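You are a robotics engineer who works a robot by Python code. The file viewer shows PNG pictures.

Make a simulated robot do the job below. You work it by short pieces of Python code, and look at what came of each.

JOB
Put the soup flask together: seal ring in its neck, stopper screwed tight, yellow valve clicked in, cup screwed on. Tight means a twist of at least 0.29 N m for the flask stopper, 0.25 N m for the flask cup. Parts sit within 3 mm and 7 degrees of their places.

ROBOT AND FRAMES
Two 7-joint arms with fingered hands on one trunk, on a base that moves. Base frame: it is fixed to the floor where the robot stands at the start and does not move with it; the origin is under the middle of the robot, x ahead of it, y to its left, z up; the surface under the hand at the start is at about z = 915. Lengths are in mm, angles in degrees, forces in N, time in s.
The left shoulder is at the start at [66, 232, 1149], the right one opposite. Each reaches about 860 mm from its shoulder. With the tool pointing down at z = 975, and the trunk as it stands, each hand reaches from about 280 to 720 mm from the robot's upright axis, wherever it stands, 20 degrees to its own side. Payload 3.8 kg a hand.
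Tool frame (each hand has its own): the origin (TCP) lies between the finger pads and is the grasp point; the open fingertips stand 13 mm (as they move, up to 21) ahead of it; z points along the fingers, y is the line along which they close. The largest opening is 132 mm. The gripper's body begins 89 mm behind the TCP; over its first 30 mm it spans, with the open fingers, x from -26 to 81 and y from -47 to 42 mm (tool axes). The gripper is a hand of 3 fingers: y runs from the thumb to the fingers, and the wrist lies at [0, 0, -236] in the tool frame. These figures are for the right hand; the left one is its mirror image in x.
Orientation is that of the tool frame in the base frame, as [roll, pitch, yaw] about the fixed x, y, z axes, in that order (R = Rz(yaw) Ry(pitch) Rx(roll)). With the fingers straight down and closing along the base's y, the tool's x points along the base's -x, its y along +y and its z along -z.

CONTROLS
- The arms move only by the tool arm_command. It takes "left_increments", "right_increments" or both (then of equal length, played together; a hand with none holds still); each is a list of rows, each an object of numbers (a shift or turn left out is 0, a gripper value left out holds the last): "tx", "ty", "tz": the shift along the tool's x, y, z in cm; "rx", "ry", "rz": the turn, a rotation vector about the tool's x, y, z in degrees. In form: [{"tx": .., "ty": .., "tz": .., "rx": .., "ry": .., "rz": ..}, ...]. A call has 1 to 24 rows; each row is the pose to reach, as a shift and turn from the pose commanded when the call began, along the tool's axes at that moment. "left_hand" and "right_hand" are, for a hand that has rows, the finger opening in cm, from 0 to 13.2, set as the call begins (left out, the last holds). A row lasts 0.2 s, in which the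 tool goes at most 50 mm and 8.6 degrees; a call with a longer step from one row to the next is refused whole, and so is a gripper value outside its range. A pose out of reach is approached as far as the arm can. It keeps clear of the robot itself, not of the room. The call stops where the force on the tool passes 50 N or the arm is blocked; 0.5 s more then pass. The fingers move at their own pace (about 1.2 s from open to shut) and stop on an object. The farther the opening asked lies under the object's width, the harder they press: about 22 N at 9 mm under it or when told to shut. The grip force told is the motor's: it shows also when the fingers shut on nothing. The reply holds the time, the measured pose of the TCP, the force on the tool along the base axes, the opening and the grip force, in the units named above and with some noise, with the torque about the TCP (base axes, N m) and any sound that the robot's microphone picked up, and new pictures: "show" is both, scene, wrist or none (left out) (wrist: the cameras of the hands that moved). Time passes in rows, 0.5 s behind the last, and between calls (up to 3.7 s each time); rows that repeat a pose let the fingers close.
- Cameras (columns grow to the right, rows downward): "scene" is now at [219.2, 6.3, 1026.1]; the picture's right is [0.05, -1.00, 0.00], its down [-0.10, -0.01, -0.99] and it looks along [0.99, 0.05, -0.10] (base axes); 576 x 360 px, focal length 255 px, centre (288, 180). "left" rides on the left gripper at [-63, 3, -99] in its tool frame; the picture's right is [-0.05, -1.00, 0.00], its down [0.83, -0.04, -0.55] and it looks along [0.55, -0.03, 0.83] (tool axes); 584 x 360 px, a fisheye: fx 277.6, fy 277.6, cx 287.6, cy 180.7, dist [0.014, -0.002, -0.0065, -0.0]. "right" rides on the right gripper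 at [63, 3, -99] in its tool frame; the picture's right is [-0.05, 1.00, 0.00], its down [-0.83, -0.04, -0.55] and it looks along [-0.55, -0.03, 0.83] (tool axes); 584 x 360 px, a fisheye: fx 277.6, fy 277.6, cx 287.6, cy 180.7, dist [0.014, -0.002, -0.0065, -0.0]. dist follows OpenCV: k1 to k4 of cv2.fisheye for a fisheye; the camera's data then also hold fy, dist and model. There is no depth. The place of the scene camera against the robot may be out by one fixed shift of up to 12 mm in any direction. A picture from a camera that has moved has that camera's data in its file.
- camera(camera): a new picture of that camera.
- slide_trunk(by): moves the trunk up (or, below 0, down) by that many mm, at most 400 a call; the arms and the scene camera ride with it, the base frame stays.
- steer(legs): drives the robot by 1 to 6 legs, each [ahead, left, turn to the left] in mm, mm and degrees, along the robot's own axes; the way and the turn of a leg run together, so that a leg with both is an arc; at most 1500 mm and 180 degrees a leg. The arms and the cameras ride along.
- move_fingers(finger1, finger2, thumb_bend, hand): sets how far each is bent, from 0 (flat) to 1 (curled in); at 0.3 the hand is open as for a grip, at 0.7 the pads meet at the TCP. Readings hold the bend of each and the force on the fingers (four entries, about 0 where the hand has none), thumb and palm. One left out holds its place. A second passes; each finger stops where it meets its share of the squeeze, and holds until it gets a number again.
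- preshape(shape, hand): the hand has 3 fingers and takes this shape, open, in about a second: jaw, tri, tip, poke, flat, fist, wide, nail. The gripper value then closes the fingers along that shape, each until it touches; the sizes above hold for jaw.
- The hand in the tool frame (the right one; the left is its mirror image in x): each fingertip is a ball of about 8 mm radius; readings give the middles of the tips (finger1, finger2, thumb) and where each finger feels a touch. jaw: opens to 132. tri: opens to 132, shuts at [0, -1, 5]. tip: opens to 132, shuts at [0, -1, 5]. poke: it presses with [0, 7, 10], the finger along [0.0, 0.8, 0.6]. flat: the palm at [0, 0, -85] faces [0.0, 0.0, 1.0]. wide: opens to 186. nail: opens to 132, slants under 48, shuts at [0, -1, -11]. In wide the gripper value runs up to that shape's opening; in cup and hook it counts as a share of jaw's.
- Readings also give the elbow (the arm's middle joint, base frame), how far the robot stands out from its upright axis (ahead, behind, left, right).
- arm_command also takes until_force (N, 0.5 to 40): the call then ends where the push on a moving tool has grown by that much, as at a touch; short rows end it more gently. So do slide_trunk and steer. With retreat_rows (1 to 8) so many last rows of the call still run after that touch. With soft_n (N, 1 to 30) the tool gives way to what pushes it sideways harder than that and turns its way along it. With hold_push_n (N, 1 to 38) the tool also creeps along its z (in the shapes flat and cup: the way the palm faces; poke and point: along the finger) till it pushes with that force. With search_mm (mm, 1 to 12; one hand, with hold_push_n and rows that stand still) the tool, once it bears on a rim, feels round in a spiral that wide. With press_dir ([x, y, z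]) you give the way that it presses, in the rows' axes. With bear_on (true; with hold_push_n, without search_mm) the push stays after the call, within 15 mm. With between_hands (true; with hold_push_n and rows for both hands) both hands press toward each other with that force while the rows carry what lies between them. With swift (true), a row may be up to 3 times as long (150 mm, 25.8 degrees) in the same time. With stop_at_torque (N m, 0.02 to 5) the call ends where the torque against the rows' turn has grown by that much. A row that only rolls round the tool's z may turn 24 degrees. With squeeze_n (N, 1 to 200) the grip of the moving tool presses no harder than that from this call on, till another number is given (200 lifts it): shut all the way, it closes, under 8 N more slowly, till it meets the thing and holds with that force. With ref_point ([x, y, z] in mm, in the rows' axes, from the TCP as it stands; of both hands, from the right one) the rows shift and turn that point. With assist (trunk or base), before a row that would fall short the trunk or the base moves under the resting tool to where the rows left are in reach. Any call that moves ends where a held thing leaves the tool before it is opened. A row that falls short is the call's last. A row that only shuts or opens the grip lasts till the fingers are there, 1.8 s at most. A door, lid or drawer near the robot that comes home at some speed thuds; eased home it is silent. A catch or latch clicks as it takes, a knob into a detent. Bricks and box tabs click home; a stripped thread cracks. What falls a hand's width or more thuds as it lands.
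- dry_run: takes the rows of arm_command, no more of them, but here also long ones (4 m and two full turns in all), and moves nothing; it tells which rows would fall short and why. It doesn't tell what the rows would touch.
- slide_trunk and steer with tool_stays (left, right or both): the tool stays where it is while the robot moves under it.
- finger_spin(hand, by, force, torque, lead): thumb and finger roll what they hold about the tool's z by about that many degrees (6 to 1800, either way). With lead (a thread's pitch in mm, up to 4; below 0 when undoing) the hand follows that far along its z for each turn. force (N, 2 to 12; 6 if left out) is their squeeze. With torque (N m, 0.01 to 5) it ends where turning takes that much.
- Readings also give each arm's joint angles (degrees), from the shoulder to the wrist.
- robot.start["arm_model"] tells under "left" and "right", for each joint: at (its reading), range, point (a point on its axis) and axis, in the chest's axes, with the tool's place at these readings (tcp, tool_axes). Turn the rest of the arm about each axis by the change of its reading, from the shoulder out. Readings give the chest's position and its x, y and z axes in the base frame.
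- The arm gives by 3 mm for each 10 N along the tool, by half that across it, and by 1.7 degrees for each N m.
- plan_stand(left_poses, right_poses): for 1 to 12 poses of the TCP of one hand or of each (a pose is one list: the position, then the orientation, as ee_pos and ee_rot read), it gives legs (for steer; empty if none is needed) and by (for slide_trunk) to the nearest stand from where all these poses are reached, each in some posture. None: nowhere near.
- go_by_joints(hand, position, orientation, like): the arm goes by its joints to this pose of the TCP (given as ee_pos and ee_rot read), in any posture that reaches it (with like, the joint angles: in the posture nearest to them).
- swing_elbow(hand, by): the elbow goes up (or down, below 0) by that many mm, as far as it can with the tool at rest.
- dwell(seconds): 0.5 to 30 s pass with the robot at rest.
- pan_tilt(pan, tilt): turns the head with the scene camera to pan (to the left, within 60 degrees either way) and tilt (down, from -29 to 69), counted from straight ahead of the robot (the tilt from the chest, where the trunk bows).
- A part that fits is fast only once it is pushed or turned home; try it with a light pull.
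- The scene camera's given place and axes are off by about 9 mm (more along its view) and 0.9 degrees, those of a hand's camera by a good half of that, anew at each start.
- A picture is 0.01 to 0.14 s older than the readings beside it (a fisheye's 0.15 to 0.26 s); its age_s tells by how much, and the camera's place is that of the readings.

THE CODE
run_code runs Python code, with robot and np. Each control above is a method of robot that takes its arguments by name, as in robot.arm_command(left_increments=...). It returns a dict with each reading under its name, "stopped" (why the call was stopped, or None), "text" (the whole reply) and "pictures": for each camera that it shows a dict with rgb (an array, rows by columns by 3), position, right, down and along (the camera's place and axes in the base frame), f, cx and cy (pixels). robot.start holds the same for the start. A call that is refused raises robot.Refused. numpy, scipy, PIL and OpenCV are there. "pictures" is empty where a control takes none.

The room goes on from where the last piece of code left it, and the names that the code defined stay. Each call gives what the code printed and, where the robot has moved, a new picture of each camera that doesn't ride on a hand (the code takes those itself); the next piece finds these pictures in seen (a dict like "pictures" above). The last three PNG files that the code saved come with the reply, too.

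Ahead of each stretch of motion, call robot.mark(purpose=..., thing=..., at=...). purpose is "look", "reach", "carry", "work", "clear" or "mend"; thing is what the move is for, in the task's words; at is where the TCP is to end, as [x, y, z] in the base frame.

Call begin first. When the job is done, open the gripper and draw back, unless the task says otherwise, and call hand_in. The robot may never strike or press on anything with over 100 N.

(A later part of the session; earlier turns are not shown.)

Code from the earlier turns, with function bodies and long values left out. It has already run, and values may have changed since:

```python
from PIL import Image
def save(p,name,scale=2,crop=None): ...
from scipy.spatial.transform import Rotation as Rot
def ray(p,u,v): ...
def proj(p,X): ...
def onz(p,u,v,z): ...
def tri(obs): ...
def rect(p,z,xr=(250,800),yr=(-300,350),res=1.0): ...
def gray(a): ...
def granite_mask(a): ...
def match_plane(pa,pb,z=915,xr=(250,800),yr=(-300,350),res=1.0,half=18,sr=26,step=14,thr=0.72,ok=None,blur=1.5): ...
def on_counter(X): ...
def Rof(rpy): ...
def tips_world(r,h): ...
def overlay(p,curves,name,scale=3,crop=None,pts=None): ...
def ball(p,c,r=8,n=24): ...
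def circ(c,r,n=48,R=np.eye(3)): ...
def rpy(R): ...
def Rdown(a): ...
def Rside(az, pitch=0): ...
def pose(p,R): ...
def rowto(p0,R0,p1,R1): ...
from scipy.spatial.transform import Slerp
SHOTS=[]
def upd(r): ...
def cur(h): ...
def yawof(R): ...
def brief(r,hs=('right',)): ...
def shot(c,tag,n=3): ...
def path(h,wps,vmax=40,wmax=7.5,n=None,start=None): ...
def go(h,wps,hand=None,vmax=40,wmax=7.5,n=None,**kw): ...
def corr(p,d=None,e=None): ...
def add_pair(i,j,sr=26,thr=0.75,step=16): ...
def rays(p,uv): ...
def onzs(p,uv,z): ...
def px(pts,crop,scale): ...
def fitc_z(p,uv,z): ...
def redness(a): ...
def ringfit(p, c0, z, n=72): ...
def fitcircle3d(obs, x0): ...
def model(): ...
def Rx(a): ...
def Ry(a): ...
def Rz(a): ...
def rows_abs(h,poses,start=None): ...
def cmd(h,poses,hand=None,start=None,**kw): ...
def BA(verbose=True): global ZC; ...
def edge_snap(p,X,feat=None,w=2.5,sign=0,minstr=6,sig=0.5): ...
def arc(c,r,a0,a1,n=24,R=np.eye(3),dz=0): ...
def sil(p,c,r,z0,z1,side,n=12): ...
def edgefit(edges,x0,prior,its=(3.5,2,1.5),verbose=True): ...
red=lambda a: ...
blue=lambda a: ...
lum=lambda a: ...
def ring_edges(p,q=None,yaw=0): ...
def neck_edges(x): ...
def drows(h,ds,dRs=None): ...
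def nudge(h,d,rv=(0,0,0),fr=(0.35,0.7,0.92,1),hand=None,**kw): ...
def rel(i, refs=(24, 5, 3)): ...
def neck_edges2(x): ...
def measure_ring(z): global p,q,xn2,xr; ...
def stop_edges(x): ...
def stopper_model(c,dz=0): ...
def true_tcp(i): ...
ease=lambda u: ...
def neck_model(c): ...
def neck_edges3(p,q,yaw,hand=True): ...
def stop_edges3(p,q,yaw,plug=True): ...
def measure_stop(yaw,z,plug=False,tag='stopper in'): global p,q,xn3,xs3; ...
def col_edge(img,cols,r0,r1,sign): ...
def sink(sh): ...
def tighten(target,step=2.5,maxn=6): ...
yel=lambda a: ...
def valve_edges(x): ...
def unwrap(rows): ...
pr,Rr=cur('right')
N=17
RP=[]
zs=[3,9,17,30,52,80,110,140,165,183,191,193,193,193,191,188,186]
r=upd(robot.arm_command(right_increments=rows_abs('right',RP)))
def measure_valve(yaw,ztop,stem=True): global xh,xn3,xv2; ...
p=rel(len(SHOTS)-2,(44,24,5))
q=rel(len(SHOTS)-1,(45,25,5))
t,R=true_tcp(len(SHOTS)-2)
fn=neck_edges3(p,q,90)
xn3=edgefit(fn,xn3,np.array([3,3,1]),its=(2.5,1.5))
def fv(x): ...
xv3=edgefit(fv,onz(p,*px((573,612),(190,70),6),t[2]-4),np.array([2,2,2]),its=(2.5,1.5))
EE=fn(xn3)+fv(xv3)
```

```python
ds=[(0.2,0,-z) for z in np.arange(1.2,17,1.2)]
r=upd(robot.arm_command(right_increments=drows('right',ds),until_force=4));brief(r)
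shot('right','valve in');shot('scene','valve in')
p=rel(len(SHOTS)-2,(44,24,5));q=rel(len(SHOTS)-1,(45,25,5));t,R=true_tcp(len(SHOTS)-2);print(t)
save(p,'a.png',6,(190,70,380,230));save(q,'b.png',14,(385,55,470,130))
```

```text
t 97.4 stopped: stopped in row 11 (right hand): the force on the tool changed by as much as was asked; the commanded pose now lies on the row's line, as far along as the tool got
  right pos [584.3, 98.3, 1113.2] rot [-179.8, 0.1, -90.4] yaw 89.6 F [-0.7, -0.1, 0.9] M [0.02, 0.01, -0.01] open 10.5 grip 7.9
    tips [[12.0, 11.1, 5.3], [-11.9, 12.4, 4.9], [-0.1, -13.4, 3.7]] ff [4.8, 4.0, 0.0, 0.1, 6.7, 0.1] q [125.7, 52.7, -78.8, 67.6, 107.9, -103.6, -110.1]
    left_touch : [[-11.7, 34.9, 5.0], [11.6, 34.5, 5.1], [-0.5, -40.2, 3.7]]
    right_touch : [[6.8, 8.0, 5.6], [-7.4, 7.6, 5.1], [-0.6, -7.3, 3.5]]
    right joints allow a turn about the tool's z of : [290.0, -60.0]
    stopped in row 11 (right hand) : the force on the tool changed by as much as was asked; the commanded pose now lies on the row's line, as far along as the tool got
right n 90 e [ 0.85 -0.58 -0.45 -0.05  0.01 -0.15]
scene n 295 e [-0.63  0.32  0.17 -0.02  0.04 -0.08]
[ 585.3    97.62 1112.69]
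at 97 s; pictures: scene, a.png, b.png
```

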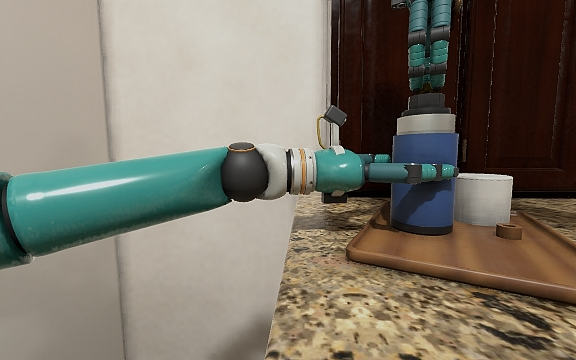

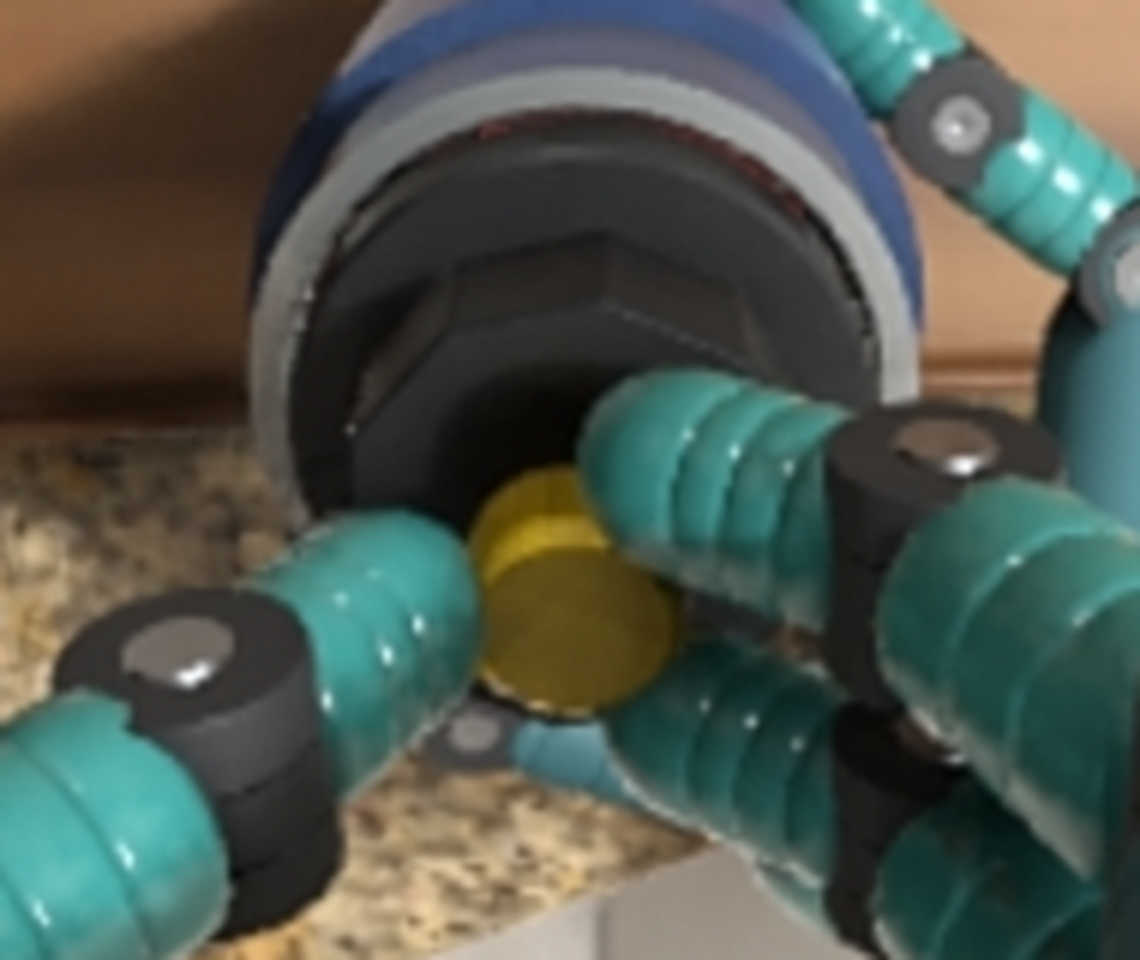

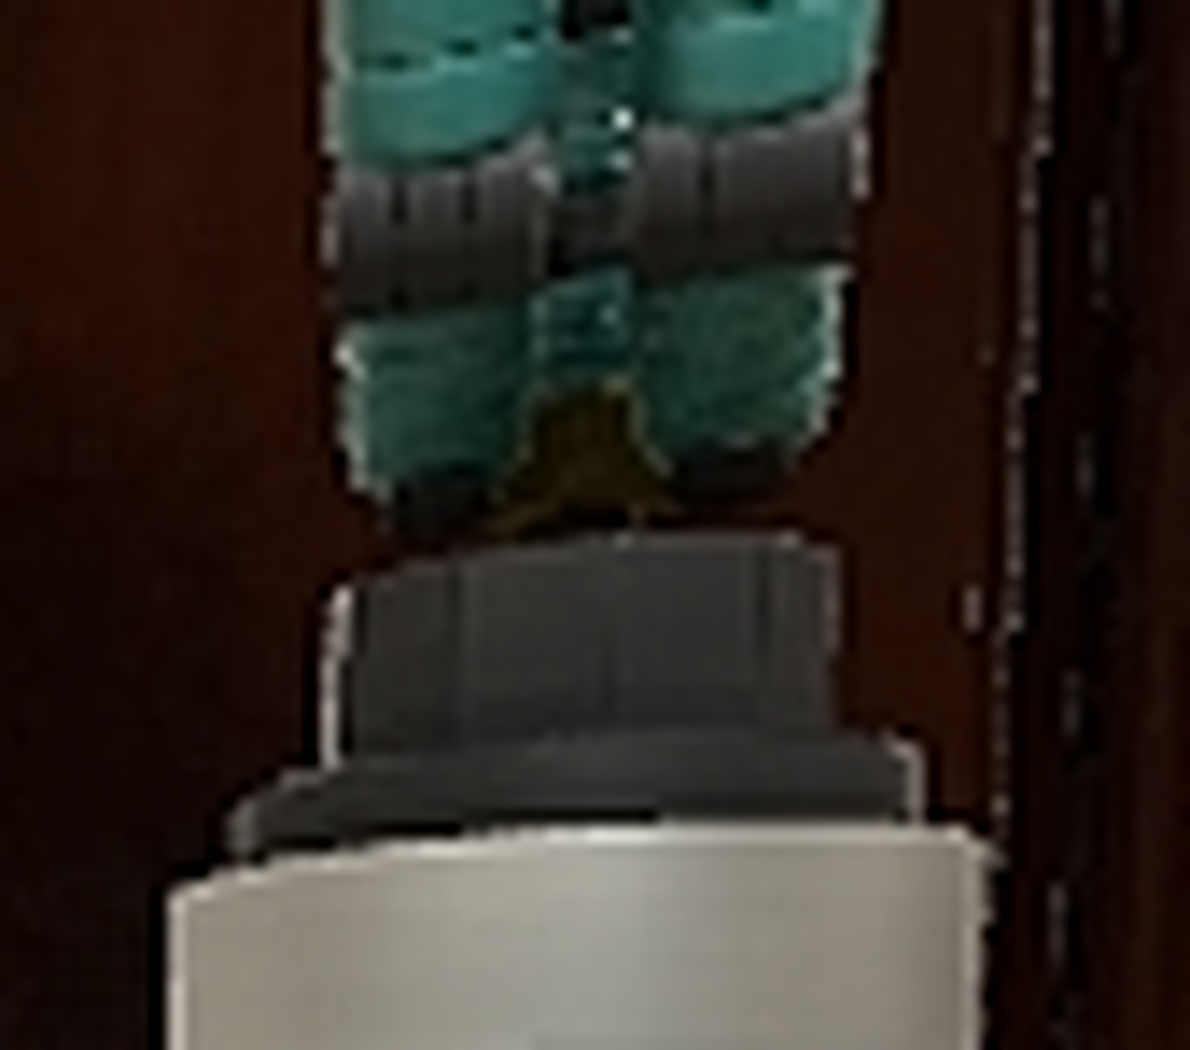

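```python
robot.mark(purpose='work',thing='yellow valve',at=[584.5,98.3,1108.5])
ds=[(0,0,0),(0,0,0)]+[(0,0.2,-z) for z in np.arange(0.8,12.1,0.8)]
r=upd(robot.arm_command(right_increments=drows('right',ds),right_hand=0,squeeze_n=16,until_force=22));brief(r,('left','right'));print([l for l in r['text'].split('\n') if not l.startswith(('left_','right_'))])
shot('right','valve pressed');shot('scene','valve pressed')
p=rel(len(SHOTS)-2,(44,24,5));q=rel(len(SHOTS)-1,(45,25,5));t,R=true_tcp(len(SHOTS)-2);print(t)
save(p,'a.png',6,(190,70,380,230));save(q,'b.png',14,(385,55,470,130))
```

```text
t 100.9 stopped: None
  left pos [584.0, 100.4, 1000.7] rot [35.2, 89.7, -20.3] yaw -55.5 F [1.5, 1.1, 0.5] M [-0.03, -0.01, -0.02] open 67.7 grip 21.7
    tips [[-11.6, 40.4, 4.1], [12.5, 40.4, 5.1], [-0.4, -46.2, 3.4]] ff [11.1, 12.5, 0.1, 0.1, 22.0, 0.0] q [72.8, 28.7, -46.5, 79.6, 130.3, -28.0, 17.8]
  right pos [584.7, 97.6, 1108.7] rot [-179.5, 0.1, -90.1] yaw 89.9 F [1.8, -0.5, 15.2] M [-0.06, -0.12, 0.04] open 11.0 grip 15.6
    tips [[12.0, 10.4, 4.4], [-12.9, 11.7, 4.2], [0.0, -12.2, 2.8]] ff [8.7, 9.4, 0.1, 0.0, 22.7, 0.0] q [125.0, 52.8, -78.4, 68.3, 107.5, -103.0, -110.1]
    left_touch : [[-12.5, 35.2, 5.0], [11.9, 35.3, 4.7], [-0.2, -40.3, 4.3]]
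    right_touch : [[6.6, 7.7, 3.9], [-8.1, 8.2, 4.5], [-0.3, -8.8, 7.1]]
    right joints allow a turn about the tool's z of : [290.0, -60.0]
['time: 100.9', "right joints allow a turn about the tool's z of: [290.0, -60.0]", 'trunk travel left (down, up): [-428.0, 53.0]', 'robot x, y, heading: [3.5, -2.7, 25.4]', 'stands out: [633.0, 280.0, 379.0, 411.0]', 'chest position: [19.2, 8.8, 1132.7]', 'chest axes: [[0.8546, 0.3995, -0.3317], [-0.4235, 0.9059, -0.0001], [0.3005, 0.1406, 0.9434]]', 'head pan, tilt: [3.1, 5.8]']
right n 91 e [ 0.57  0.14  0.1  -0.11 -0.06 -0.11]
scene n 268 e [-0.45 -0.07 -0.21  0.01 -0.03  0.01]
[ 585.49   97.53 1108.68]
at 101 s; pictures: scene, a.png, b.png
```

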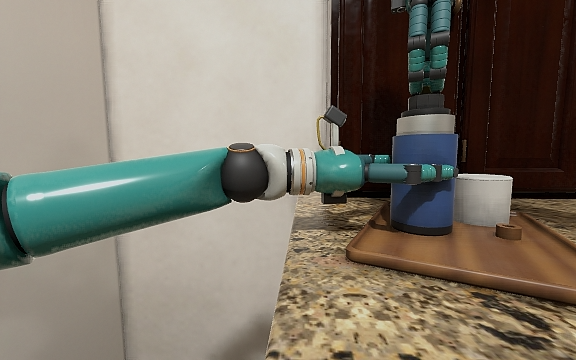

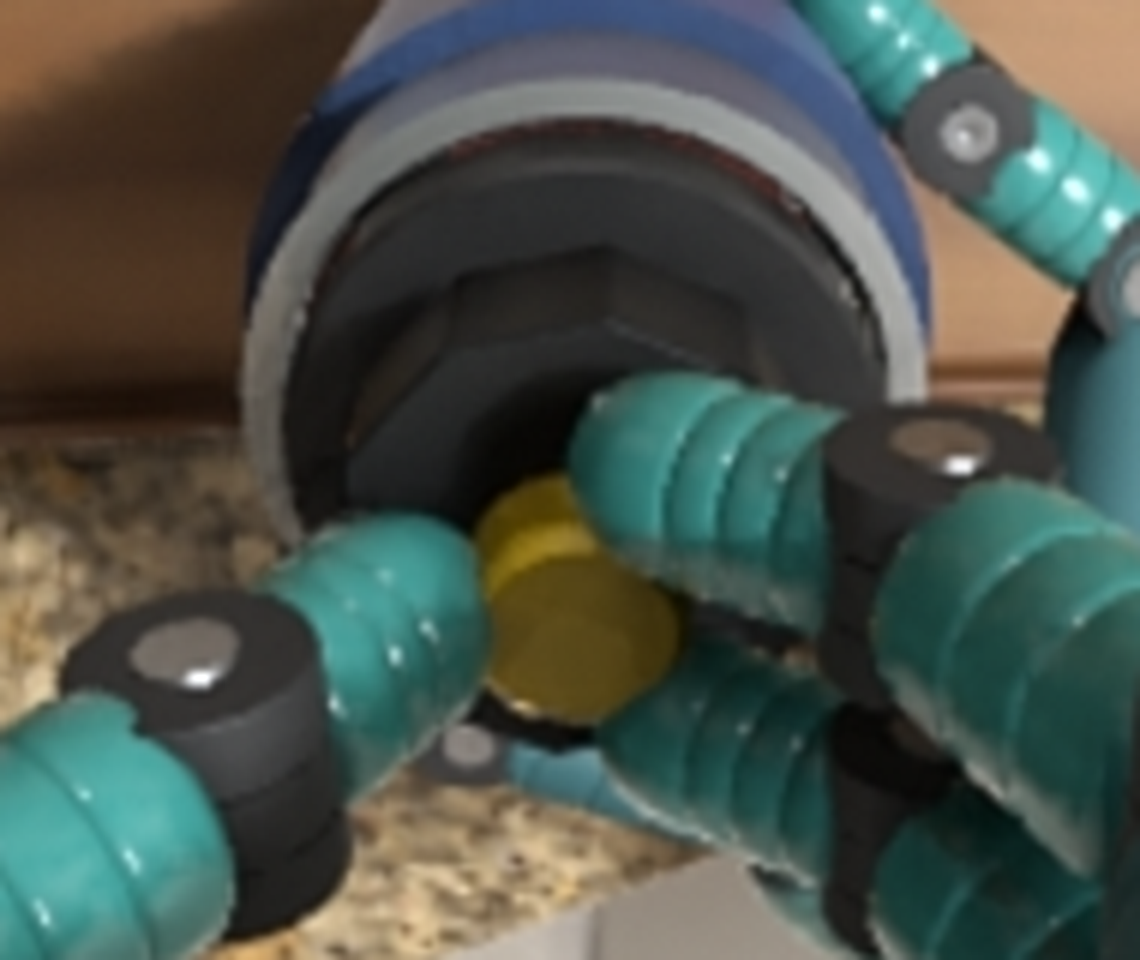

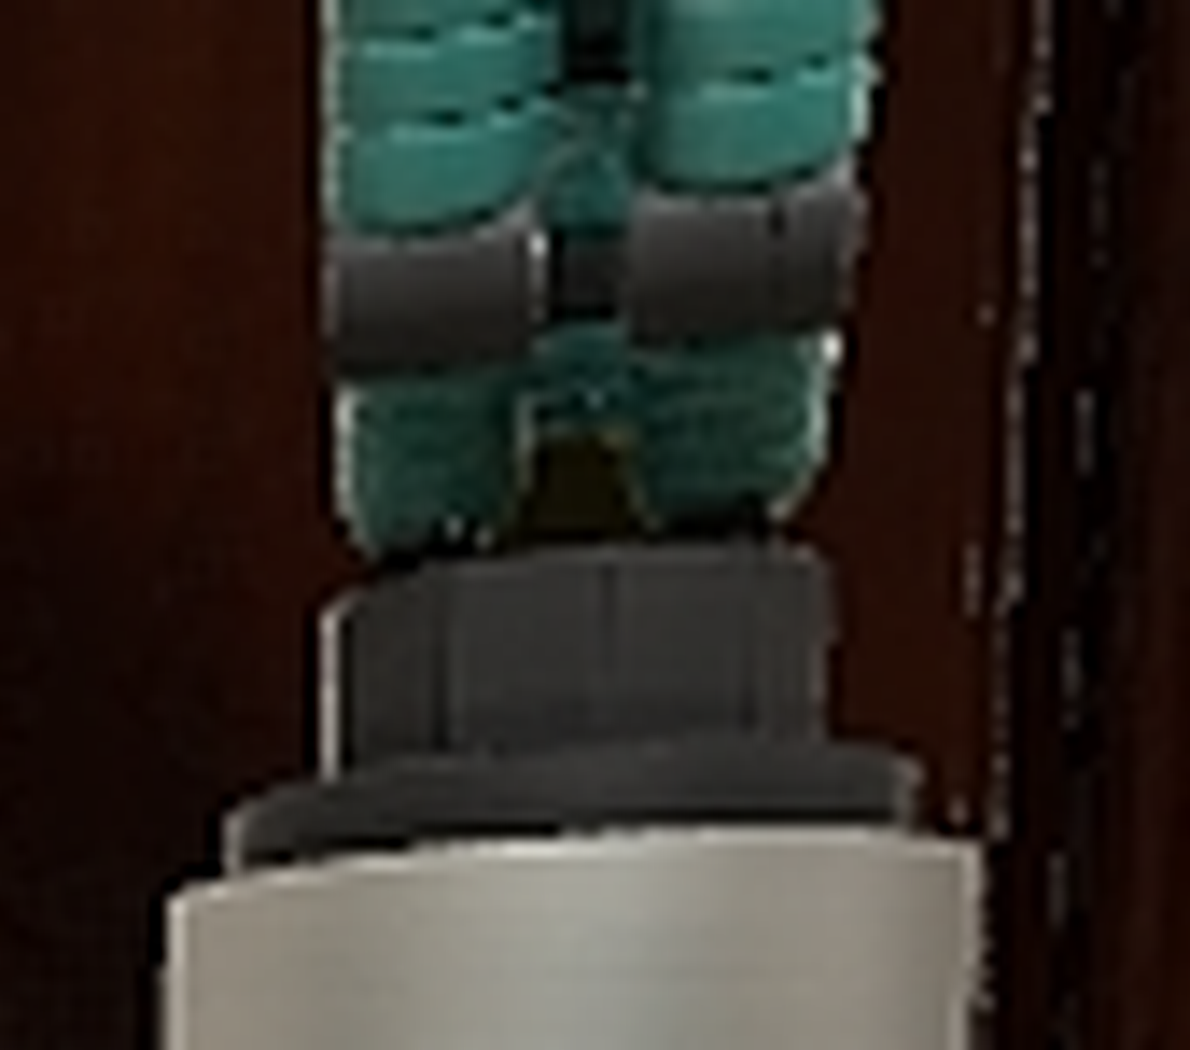

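```python
def zof(q,u,v,xy,rnear):
    d=ray(q,u,v);D=np.linalg.norm(np.array(xy)-q['position'][:2])-rnear;return q['position'][2]+d[2]/np.linalg.norm(d[:2])*D
for i in range(len(SHOTS)-7,len(SHOTS)):
    sh=SHOTS[i]
    if sh['cam']!='scene':continue
    qq=corr(sh);a=sh['rgb'].astype(float);Y=a[...,0]-a[...,2]-0.3*a[...,1]
    z=sh['read']['right_ee_pos'][2];v0=int(proj(qq,(573,99.6,z-4.5))[0,1])
    vt=col_edge(Y,(425,429),v0-4,v0+5,1);kt=col_edge(a[...,1]+a[...,2],(431,437),90,97,1);rim=col_edge(a.mean(2),(424,430),108,120,1)
    print(sh['tag'],z,'valve top',round(zof(qq,426.5,vt,(582,99.6),8.4),1),'knob top',round(zof(qq,433.5,kt,(582,99.6),18),1),'rim',round(zof(qq,426.5,rim,(582,99.6),33.8),1))
ims=[np.array(Image.fromarray(np.clip(sh['rgb'][68:105,405:450].astype(float)*3,0,255).astype(np.uint8)).resize((585,481),Image.BICUBIC)) for sh in SHOTS[-5::2]]
Image.fromarray(np.hstack(ims)).save('b.png')
```

```text
valve over 1132.9 valve top 1130.9 knob top 1094.4 rim 1067.7
valve over2 1122.8 valve top 1118.6 knob top 1094.6 rim 1067.8
valve in 1113.2 valve top 1109.9 knob top 1094.4 rim 1067.7
valve pressed 1108.7 valve top 1106.7 knob top 1094.0 rim 1067.5
at 101 s; pictures: b.png
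```

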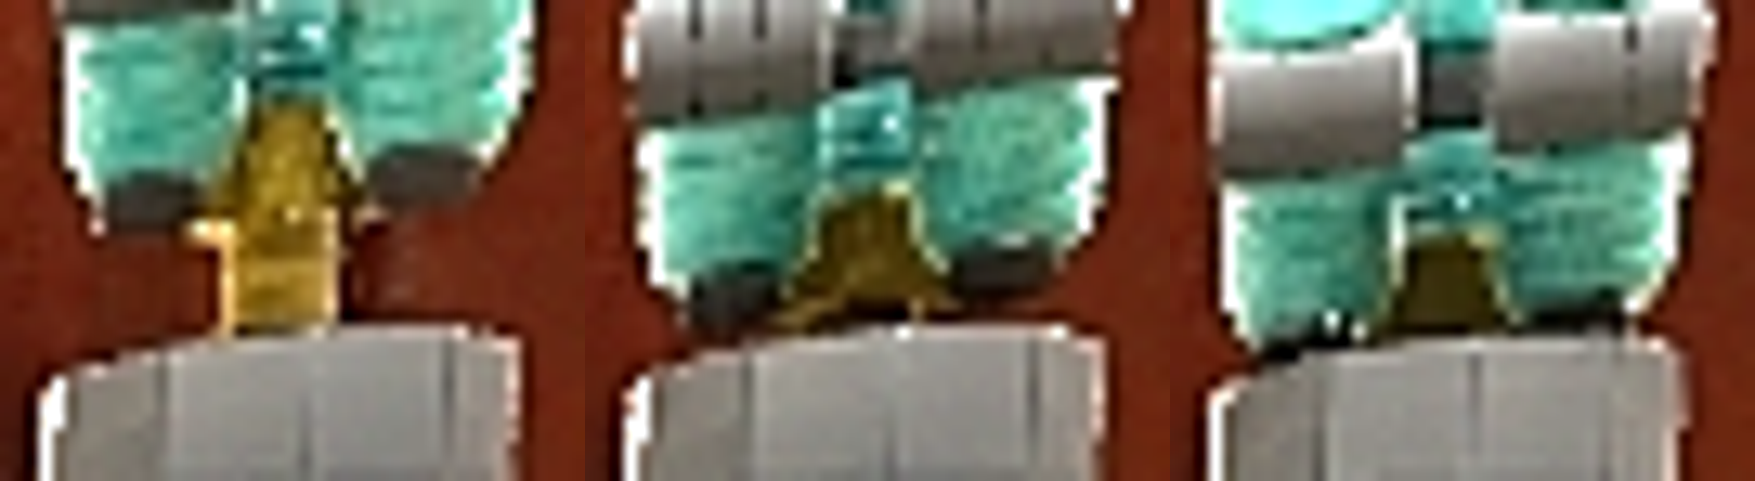

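```python
robot.mark(purpose='work',thing='yellow valve',at=[568,97.6,1119])
rows=[dict(tz=-0.5),dict(tz=-1.2),dict(tz=-1.9),dict(tz=-2.35,ty=0.1),dict(tz=-2.5,ty=0.7),dict(tz=-2.5,ty=1.35),dict(tz=-2.4,ty=1.68)]
r=upd(robot.arm_command(right_increments=rows,right_hand=1.8));brief(r)
shot('right','valve thumb');shot('scene','valve thumb')
p=rel(len(SHOTS)-2,(44,24,5));q=rel(len(SHOTS)-1,(45,25,5));t,R=true_tcp(len(SHOTS)-2);print(t,'valve in tool',R.T@(np.array([581.8,99.6,1106])-t))
overlay(p,[circ((581.8,99.6,1106),8.9)],'a.png',6,(170,70,360,230));save(q,'b.png',14,(385,55,470,130))
```

```text
t 102.8 stopped: None
  right pos [569.7, 97.6, 1125.8] rot [-180.0, -0.1, -89.9] yaw 90.1 F [0.4, 0.8, 0.6] M [0.04, 0.01, 0.05] open 17.7 grip 0.0
    tips [[12.0, 16.3, 4.9], [-12.5, 15.8, 4.2], [0.4, -18.6, 4.0]] ff [0.0, 0.0, 0.1, 0.1, 0.0, 0.0] q [126.2, 53.3, -76.9, 70.4, 108.6, -105.1, -107.5]
    left_touch : [[-11.9, 35.3, 4.8], [11.8, 33.7, 5.5], [-0.6, -39.2, 4.3]]
    right joints allow a turn about the tool's z of : [290.0, -60.0]
right n 91 e [ 0.35 -0.16  0.59 -0.15 -0.15 -0.19]
scene n 292 e [-0.66  0.3   0.17 -0.01  0.04 -0.08]
[ 570.49   97.17 1126.25] valve in tool [ -2.54 -11.25  20.26]
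at 103 s; pictures: scene, a.png, b.png
```

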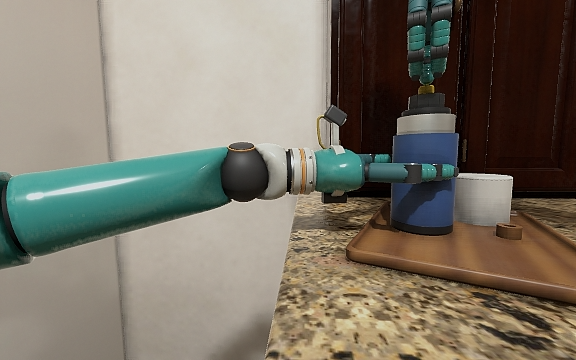

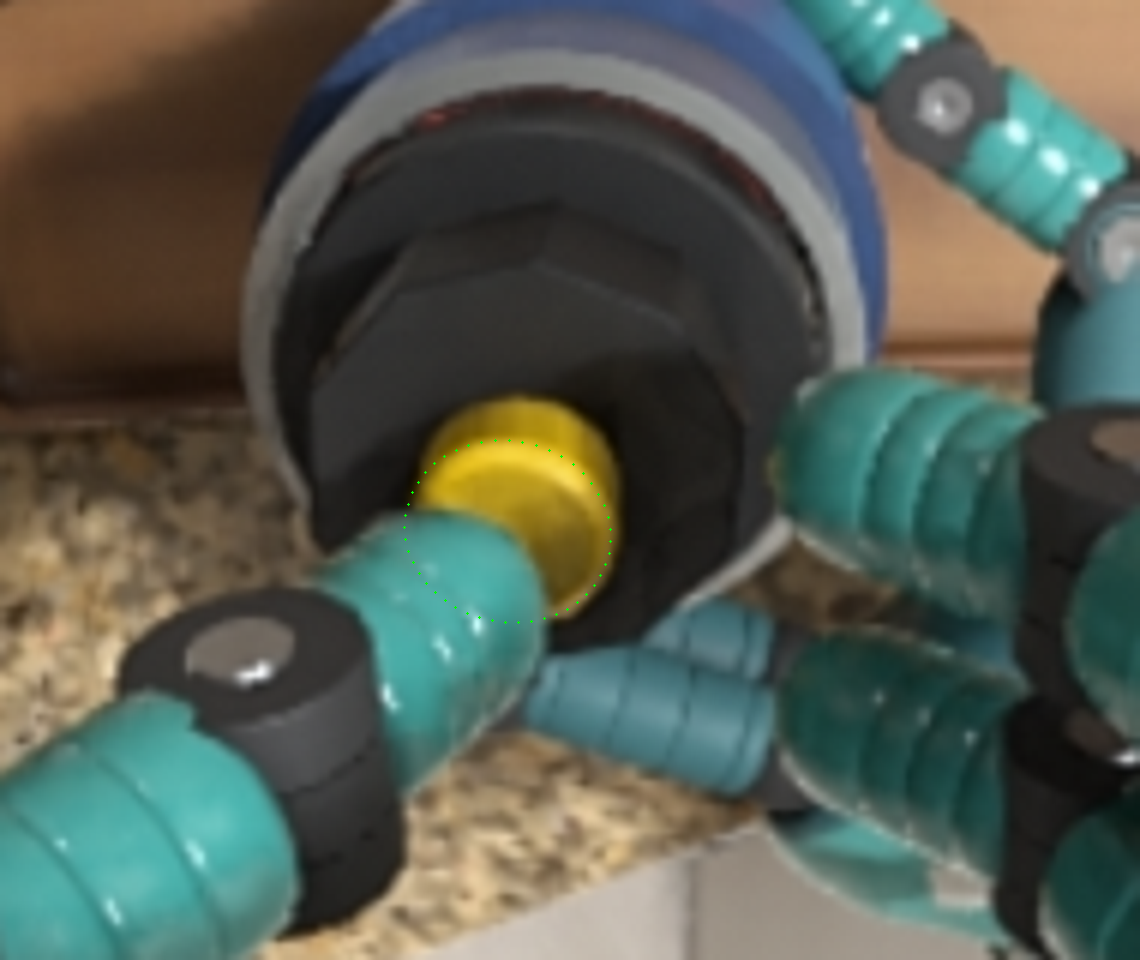

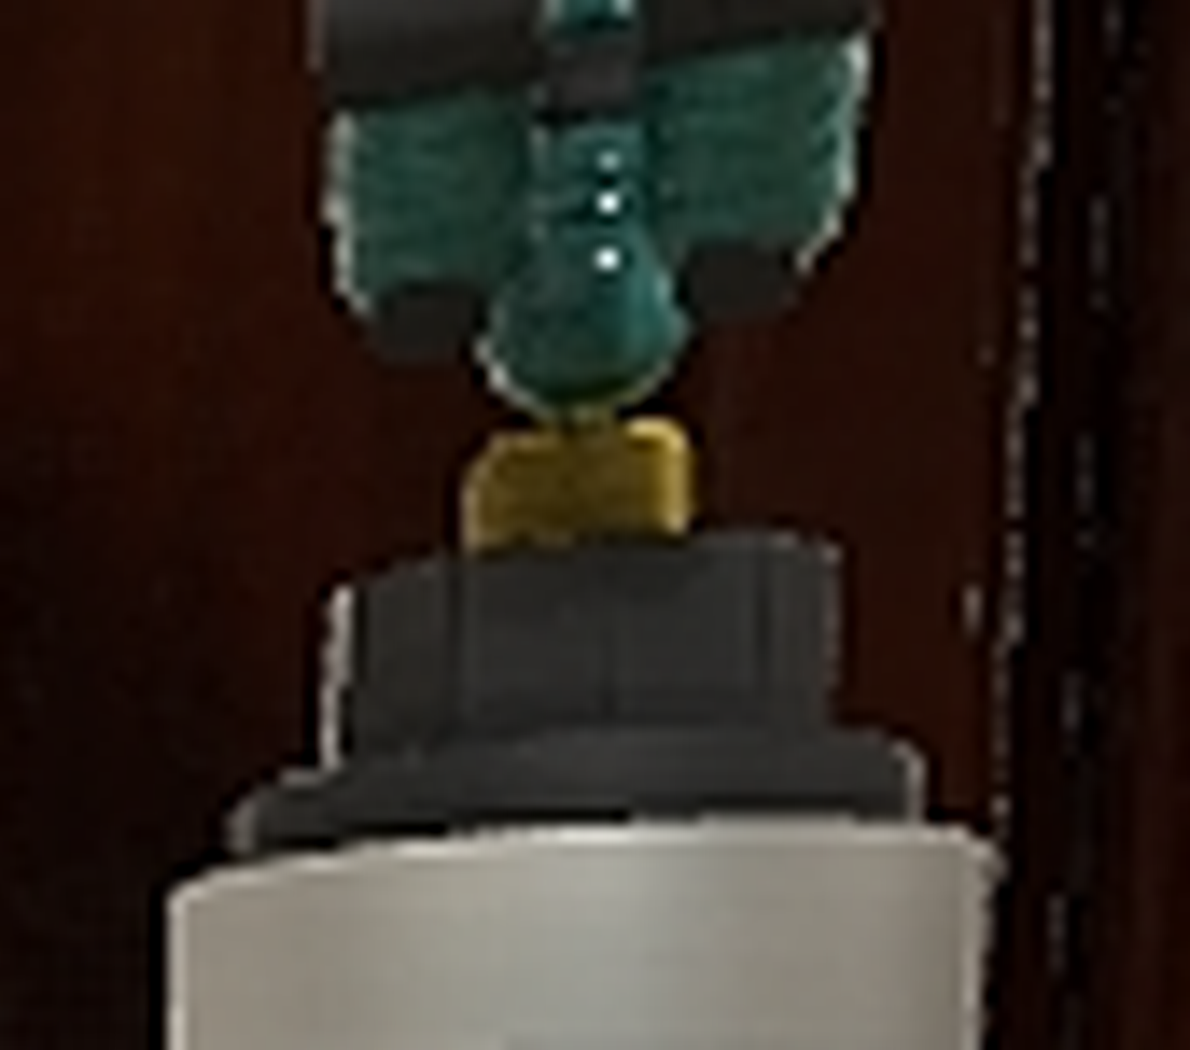

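```python
def measure_vtop():
    sh=SHOTS[-1];qq=corr(sh);a=sh['rgb'].astype(float);Y=a[...,0]-a[...,2]-0.3*a[...,1]
    vt=col_edge(Y,(422,432),81,91,1);kt=col_edge(a[...,1]+a[...,2],(436,440),90,97,1);rim=col_edge(a.mean(2),(424,430),108,120,1)
    print('valve top',round(zof(qq,426.5,vt,(582,99.6),7.5),1),'knob top',round(zof(qq,437.5,kt,(582,99.6),15),1),'rim',round(zof(qq,426.5,rim,(582,99.6),33.8),1))
measure_vtop()
rows=[dict(ty=0.25,tx=-0.05,tz=0.15),dict(ty=0.45,tx=-0.1,tz=0.35)]+[dict(ty=0.45,tx=-0.1,tz=float(z)/10) for z in np.arange(5,23,1.0)]
r=upd(robot.arm_command(right_increments=rows,until_force=24));brief(r);print([l for l in r['text'].split('\n') if not l.startswith(('left_','right_'))])
shot('right','valve thumb2');shot('scene','valve thumb2')
p=rel(len(SHOTS)-2,(44,24,5));q=rel(len(SHOTS)-1,(45,25,5));t,R=true_tcp(len(SHOTS)-2);print(t)
measure_vtop()
save(p,'a.png',6,(170,70,360,230));save(q,'b.png',14,(385,55,470,130))
```

```text
valve top 1107.1 knob top 1094.6 rim 1067.6
t 106.9 stopped: stopped in row 18 (right hand): the force on the tool changed by as much as was asked; the commanded pose now lies on the row's line, as far along as the tool got
  right pos [564.3, 98.9, 1120.2] rot [-178.7, 0.1, -90.2] yaw 89.8 F [-1.1, 0.3, 3.7] M [-0.03, -0.08, 0.0] open 15.7 grip 0.1
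    tips [[12.0, 16.3, 4.9], [-12.5, 15.8, 4.2], [-0.2, -18.3, 5.3]] ff [0.0, 0.0, 0.0, 0.0, 3.8, 0.0] q [125.7, 53.9, -76.2, 73.0, 107.5, -104.2, -105.6]
    left_touch : [[-12.2, 33.7, 4.5], [12.5, 34.3, 5.7], [0.4, -40.5, 3.8]]
    right_touch : [None, None, [2.0, -20.6, 16.2]]
    right joints allow a turn about the tool's z of : [290.0, -60.0]
    heard : snap
    stopped in row 18 (right hand) : the force on the tool changed by as much as was asked; the commanded pose now lies on the row's line, as far along as the tool got
['time: 106.9', "right joints allow a turn about the tool's z of: [290.0, -60.0]", 'trunk travel left (down, up): [-429.0, 53.0]', 'robot x, y, heading: [3.5, -2.7, 25.4]', 'stands out: [633.0, 280.0, 379.0, 414.0]', 'chest position: [20.1, 8.6, 1131.2]', 'chest axes: [[0.8541, 0.3994, -0.333], [-0.4236, 0.9058, 0.0], [0.3016, 0.1411, 0.9429]]', 'head pan, tilt: [3.1, 5.8]', 'heard: snap', "stopped in row 18 (right hand): the force on the tool changed by as much as was asked; the commanded pose now lies on the row's line, as far along as the tool got"]
right n 91 e [ 0.35  0.14 -0.34 -0.1  -0.27 -0.19]
scene n 295 e [-0.5   0.37  0.09 -0.02  0.03 -0.09]
[ 565.31   98.85 1119.78]
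valve top 1105.0 knob top 1094.5 rim 1067.6
at 107 s; pictures: scene, a.png, b.png
```

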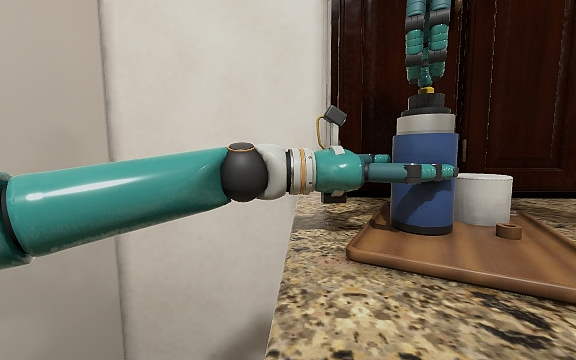

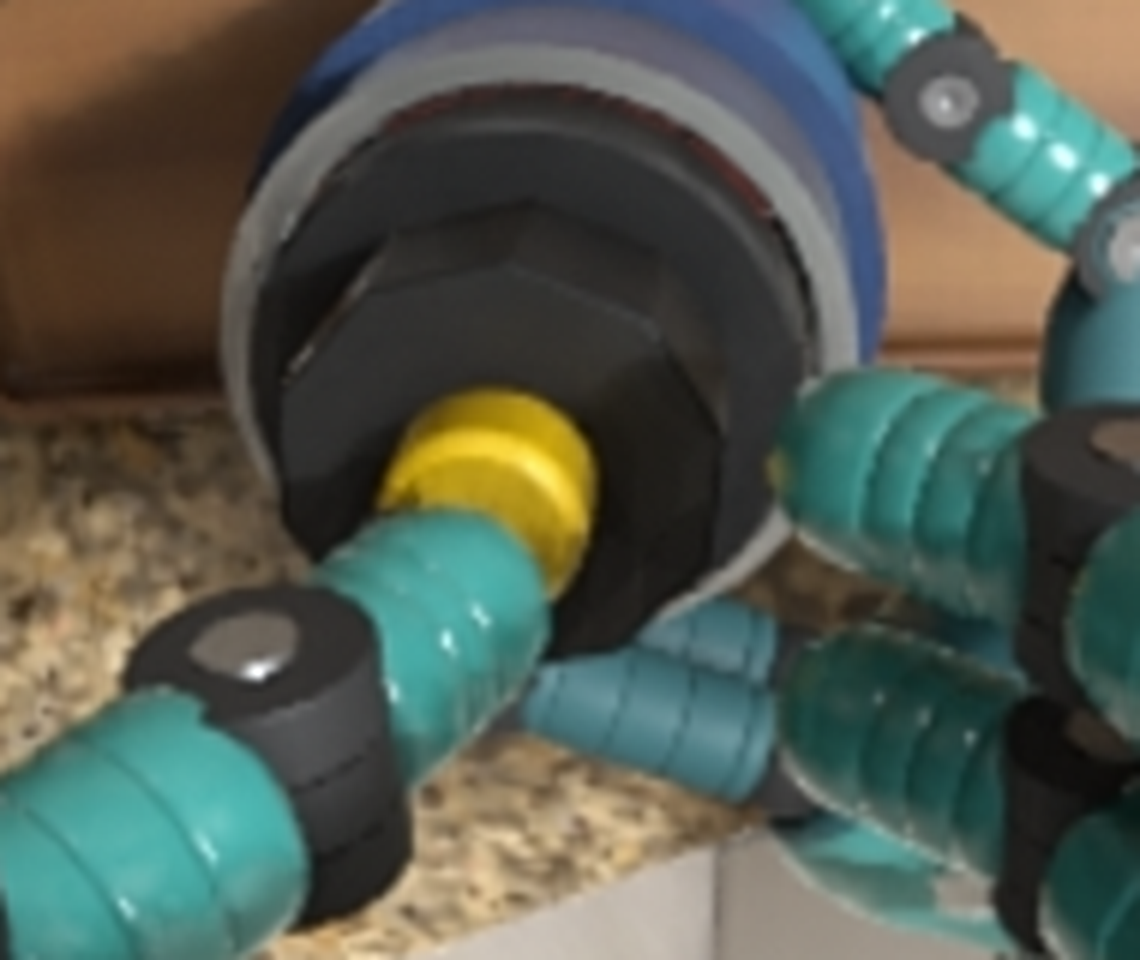

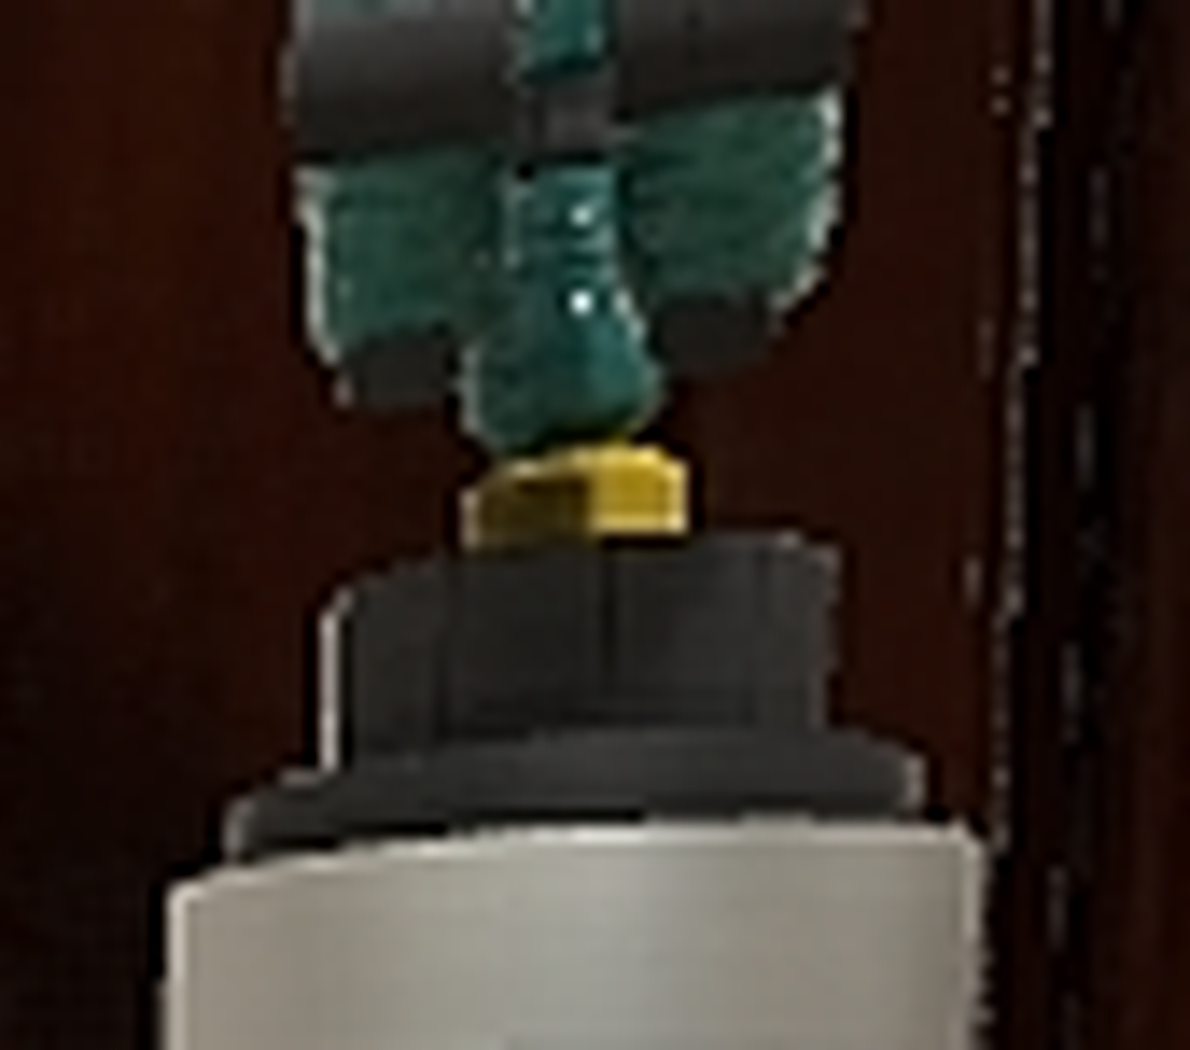

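```python
p0,R0=cur('right');Rg=Rdown(90);sl=Slerp([0,1],Rot.from_matrix([R0,Rg]))
pts=[(564.8,98.9,1123.5),(569,98.8,1126),(577,98.6,1126),(583,98.5,1124),(584.3,98.5,1118.5),(584.3,98.5,1113.5),(584.3,98.5,1111.6)]
r=cmd('right',[(pp,sl(min(1,(k+1)/4)).as_matrix()) for k,pp in enumerate(pts)],hand=2.3,until_force=12)
r=upd(robot.arm_command(right_increments=[{}]*4,right_hand=0,squeeze_n=10));brief(r)
r=upd(robot.arm_command(right_increments=[dict(tz=-0.05),dict(tz=-0.1),dict(tz=-0.15),dict(tz=-0.2),dict(tz=-0.25),dict(tz=-0.25),dict(tz=-0.25),dict(tz=-0.25)]));brief(r)
shot('right','valve pull');shot('scene','valve pull');p=corr(SHOTS[-2]);q=rel(len(SHOTS)-1,(45,25,5));measure_vtop()
save(p,'a.png',6,(170,70,360,230));save(q,'b.png',14,(385,55,470,130))
```

```text
t 108.9 stopped: None
  right pos [582.9, 99.6, 1110.0] rot [179.0, 0.0, -90.2] yaw 89.8 F [-0.1, -0.3, 0.1] M [0.0, -0.01, 0.03] open 23.1 grip 0.0
    tips [[12.0, 18.7, 5.1], [-12.1, 19.0, 4.7], [-0.2, -20.3, 4.5]] ff [0.1, 0.0, 0.0, 0.1, 0.0, 0.0] q [123.8, 51.9, -76.1, 66.7, 106.9, -105.0, -110.1]
    left_touch : [[-11.5, 34.0, 4.7], [12.2, 33.6, 5.1], [-0.1, -39.8, 4.4]]
    right joints allow a turn about the tool's z of : [290.0, -60.0]
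t 110.4 stopped: None
  right pos [582.7, 99.8, 1110.4] rot [178.8, -0.1, -90.0] yaw 90.0 F [-0.4, -0.5, 1.1] M [-0.01, -0.01, 0.02] open 11.1 grip 7.0
    tips [[12.1, 10.4, 4.9], [-12.0, 9.9, 5.3], [-0.1, -17.7, 4.4]] ff [3.4, 1.9, 0.0, 0.1, 5.0, 0.0] q [123.9, 51.7, -76.0, 66.3, 107.0, -105.3, -110.6]
    left_mean force : [-0.85, -0.52, 2.54]
    left_touch : [[-11.6, 33.9, 5.4], [11.6, 33.7, 5.4], [-0.2, -40.1, 4.7]]
    right_mean force : [0.08, -0.05, 0.7]
    right_touch : [[7.9, 7.2, 8.8], [-7.1, 6.0, 6.0], [3.4, -19.9, 14.0]]
    right joints allow a turn about the tool's z of : [290.0, -60.0]
t 112.3 stopped: None
  right pos [583.3, 99.1, 1113.3] rot [178.8, -0.1, -90.0] yaw 90.0 F [-1.0, -0.5, 3.1] M [0.01, 0.03, 0.0] open 7.8 grip 4.7
    tips [[11.9, 7.5, 3.5], [-12.3, 6.9, 3.8], [0.5, -14.7, 3.9]] ff [2.7, 2.5, 0.1, 0.0, 3.4, 0.0] q [124.1, 51.6, -75.9, 65.9, 107.0, -105.6, -110.8]
    left_mean force : [0.11, -0.54, 2.58]
    left_touch : [[-11.7, 34.6, 4.7], [12.1, 34.8, 5.0], [-0.1, -39.6, 3.8]]
    right_mean force : [-0.56, 0.01, 1.1]
    right_touch : [[8.7, 5.9, 9.2], [-7.2, 3.6, 10.5], [1.0, -7.9, 8.0]]
    right joints allow a turn about the tool's z of : [290.0, -60.0]
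scene n 270 e [-0.56  0.36  0.04 -0.03  0.02 -0.09]
valve top 1104.3 knob top 1095.0 rim 1067.9
at 112 s; pictures: scene, a.png, b.png
```

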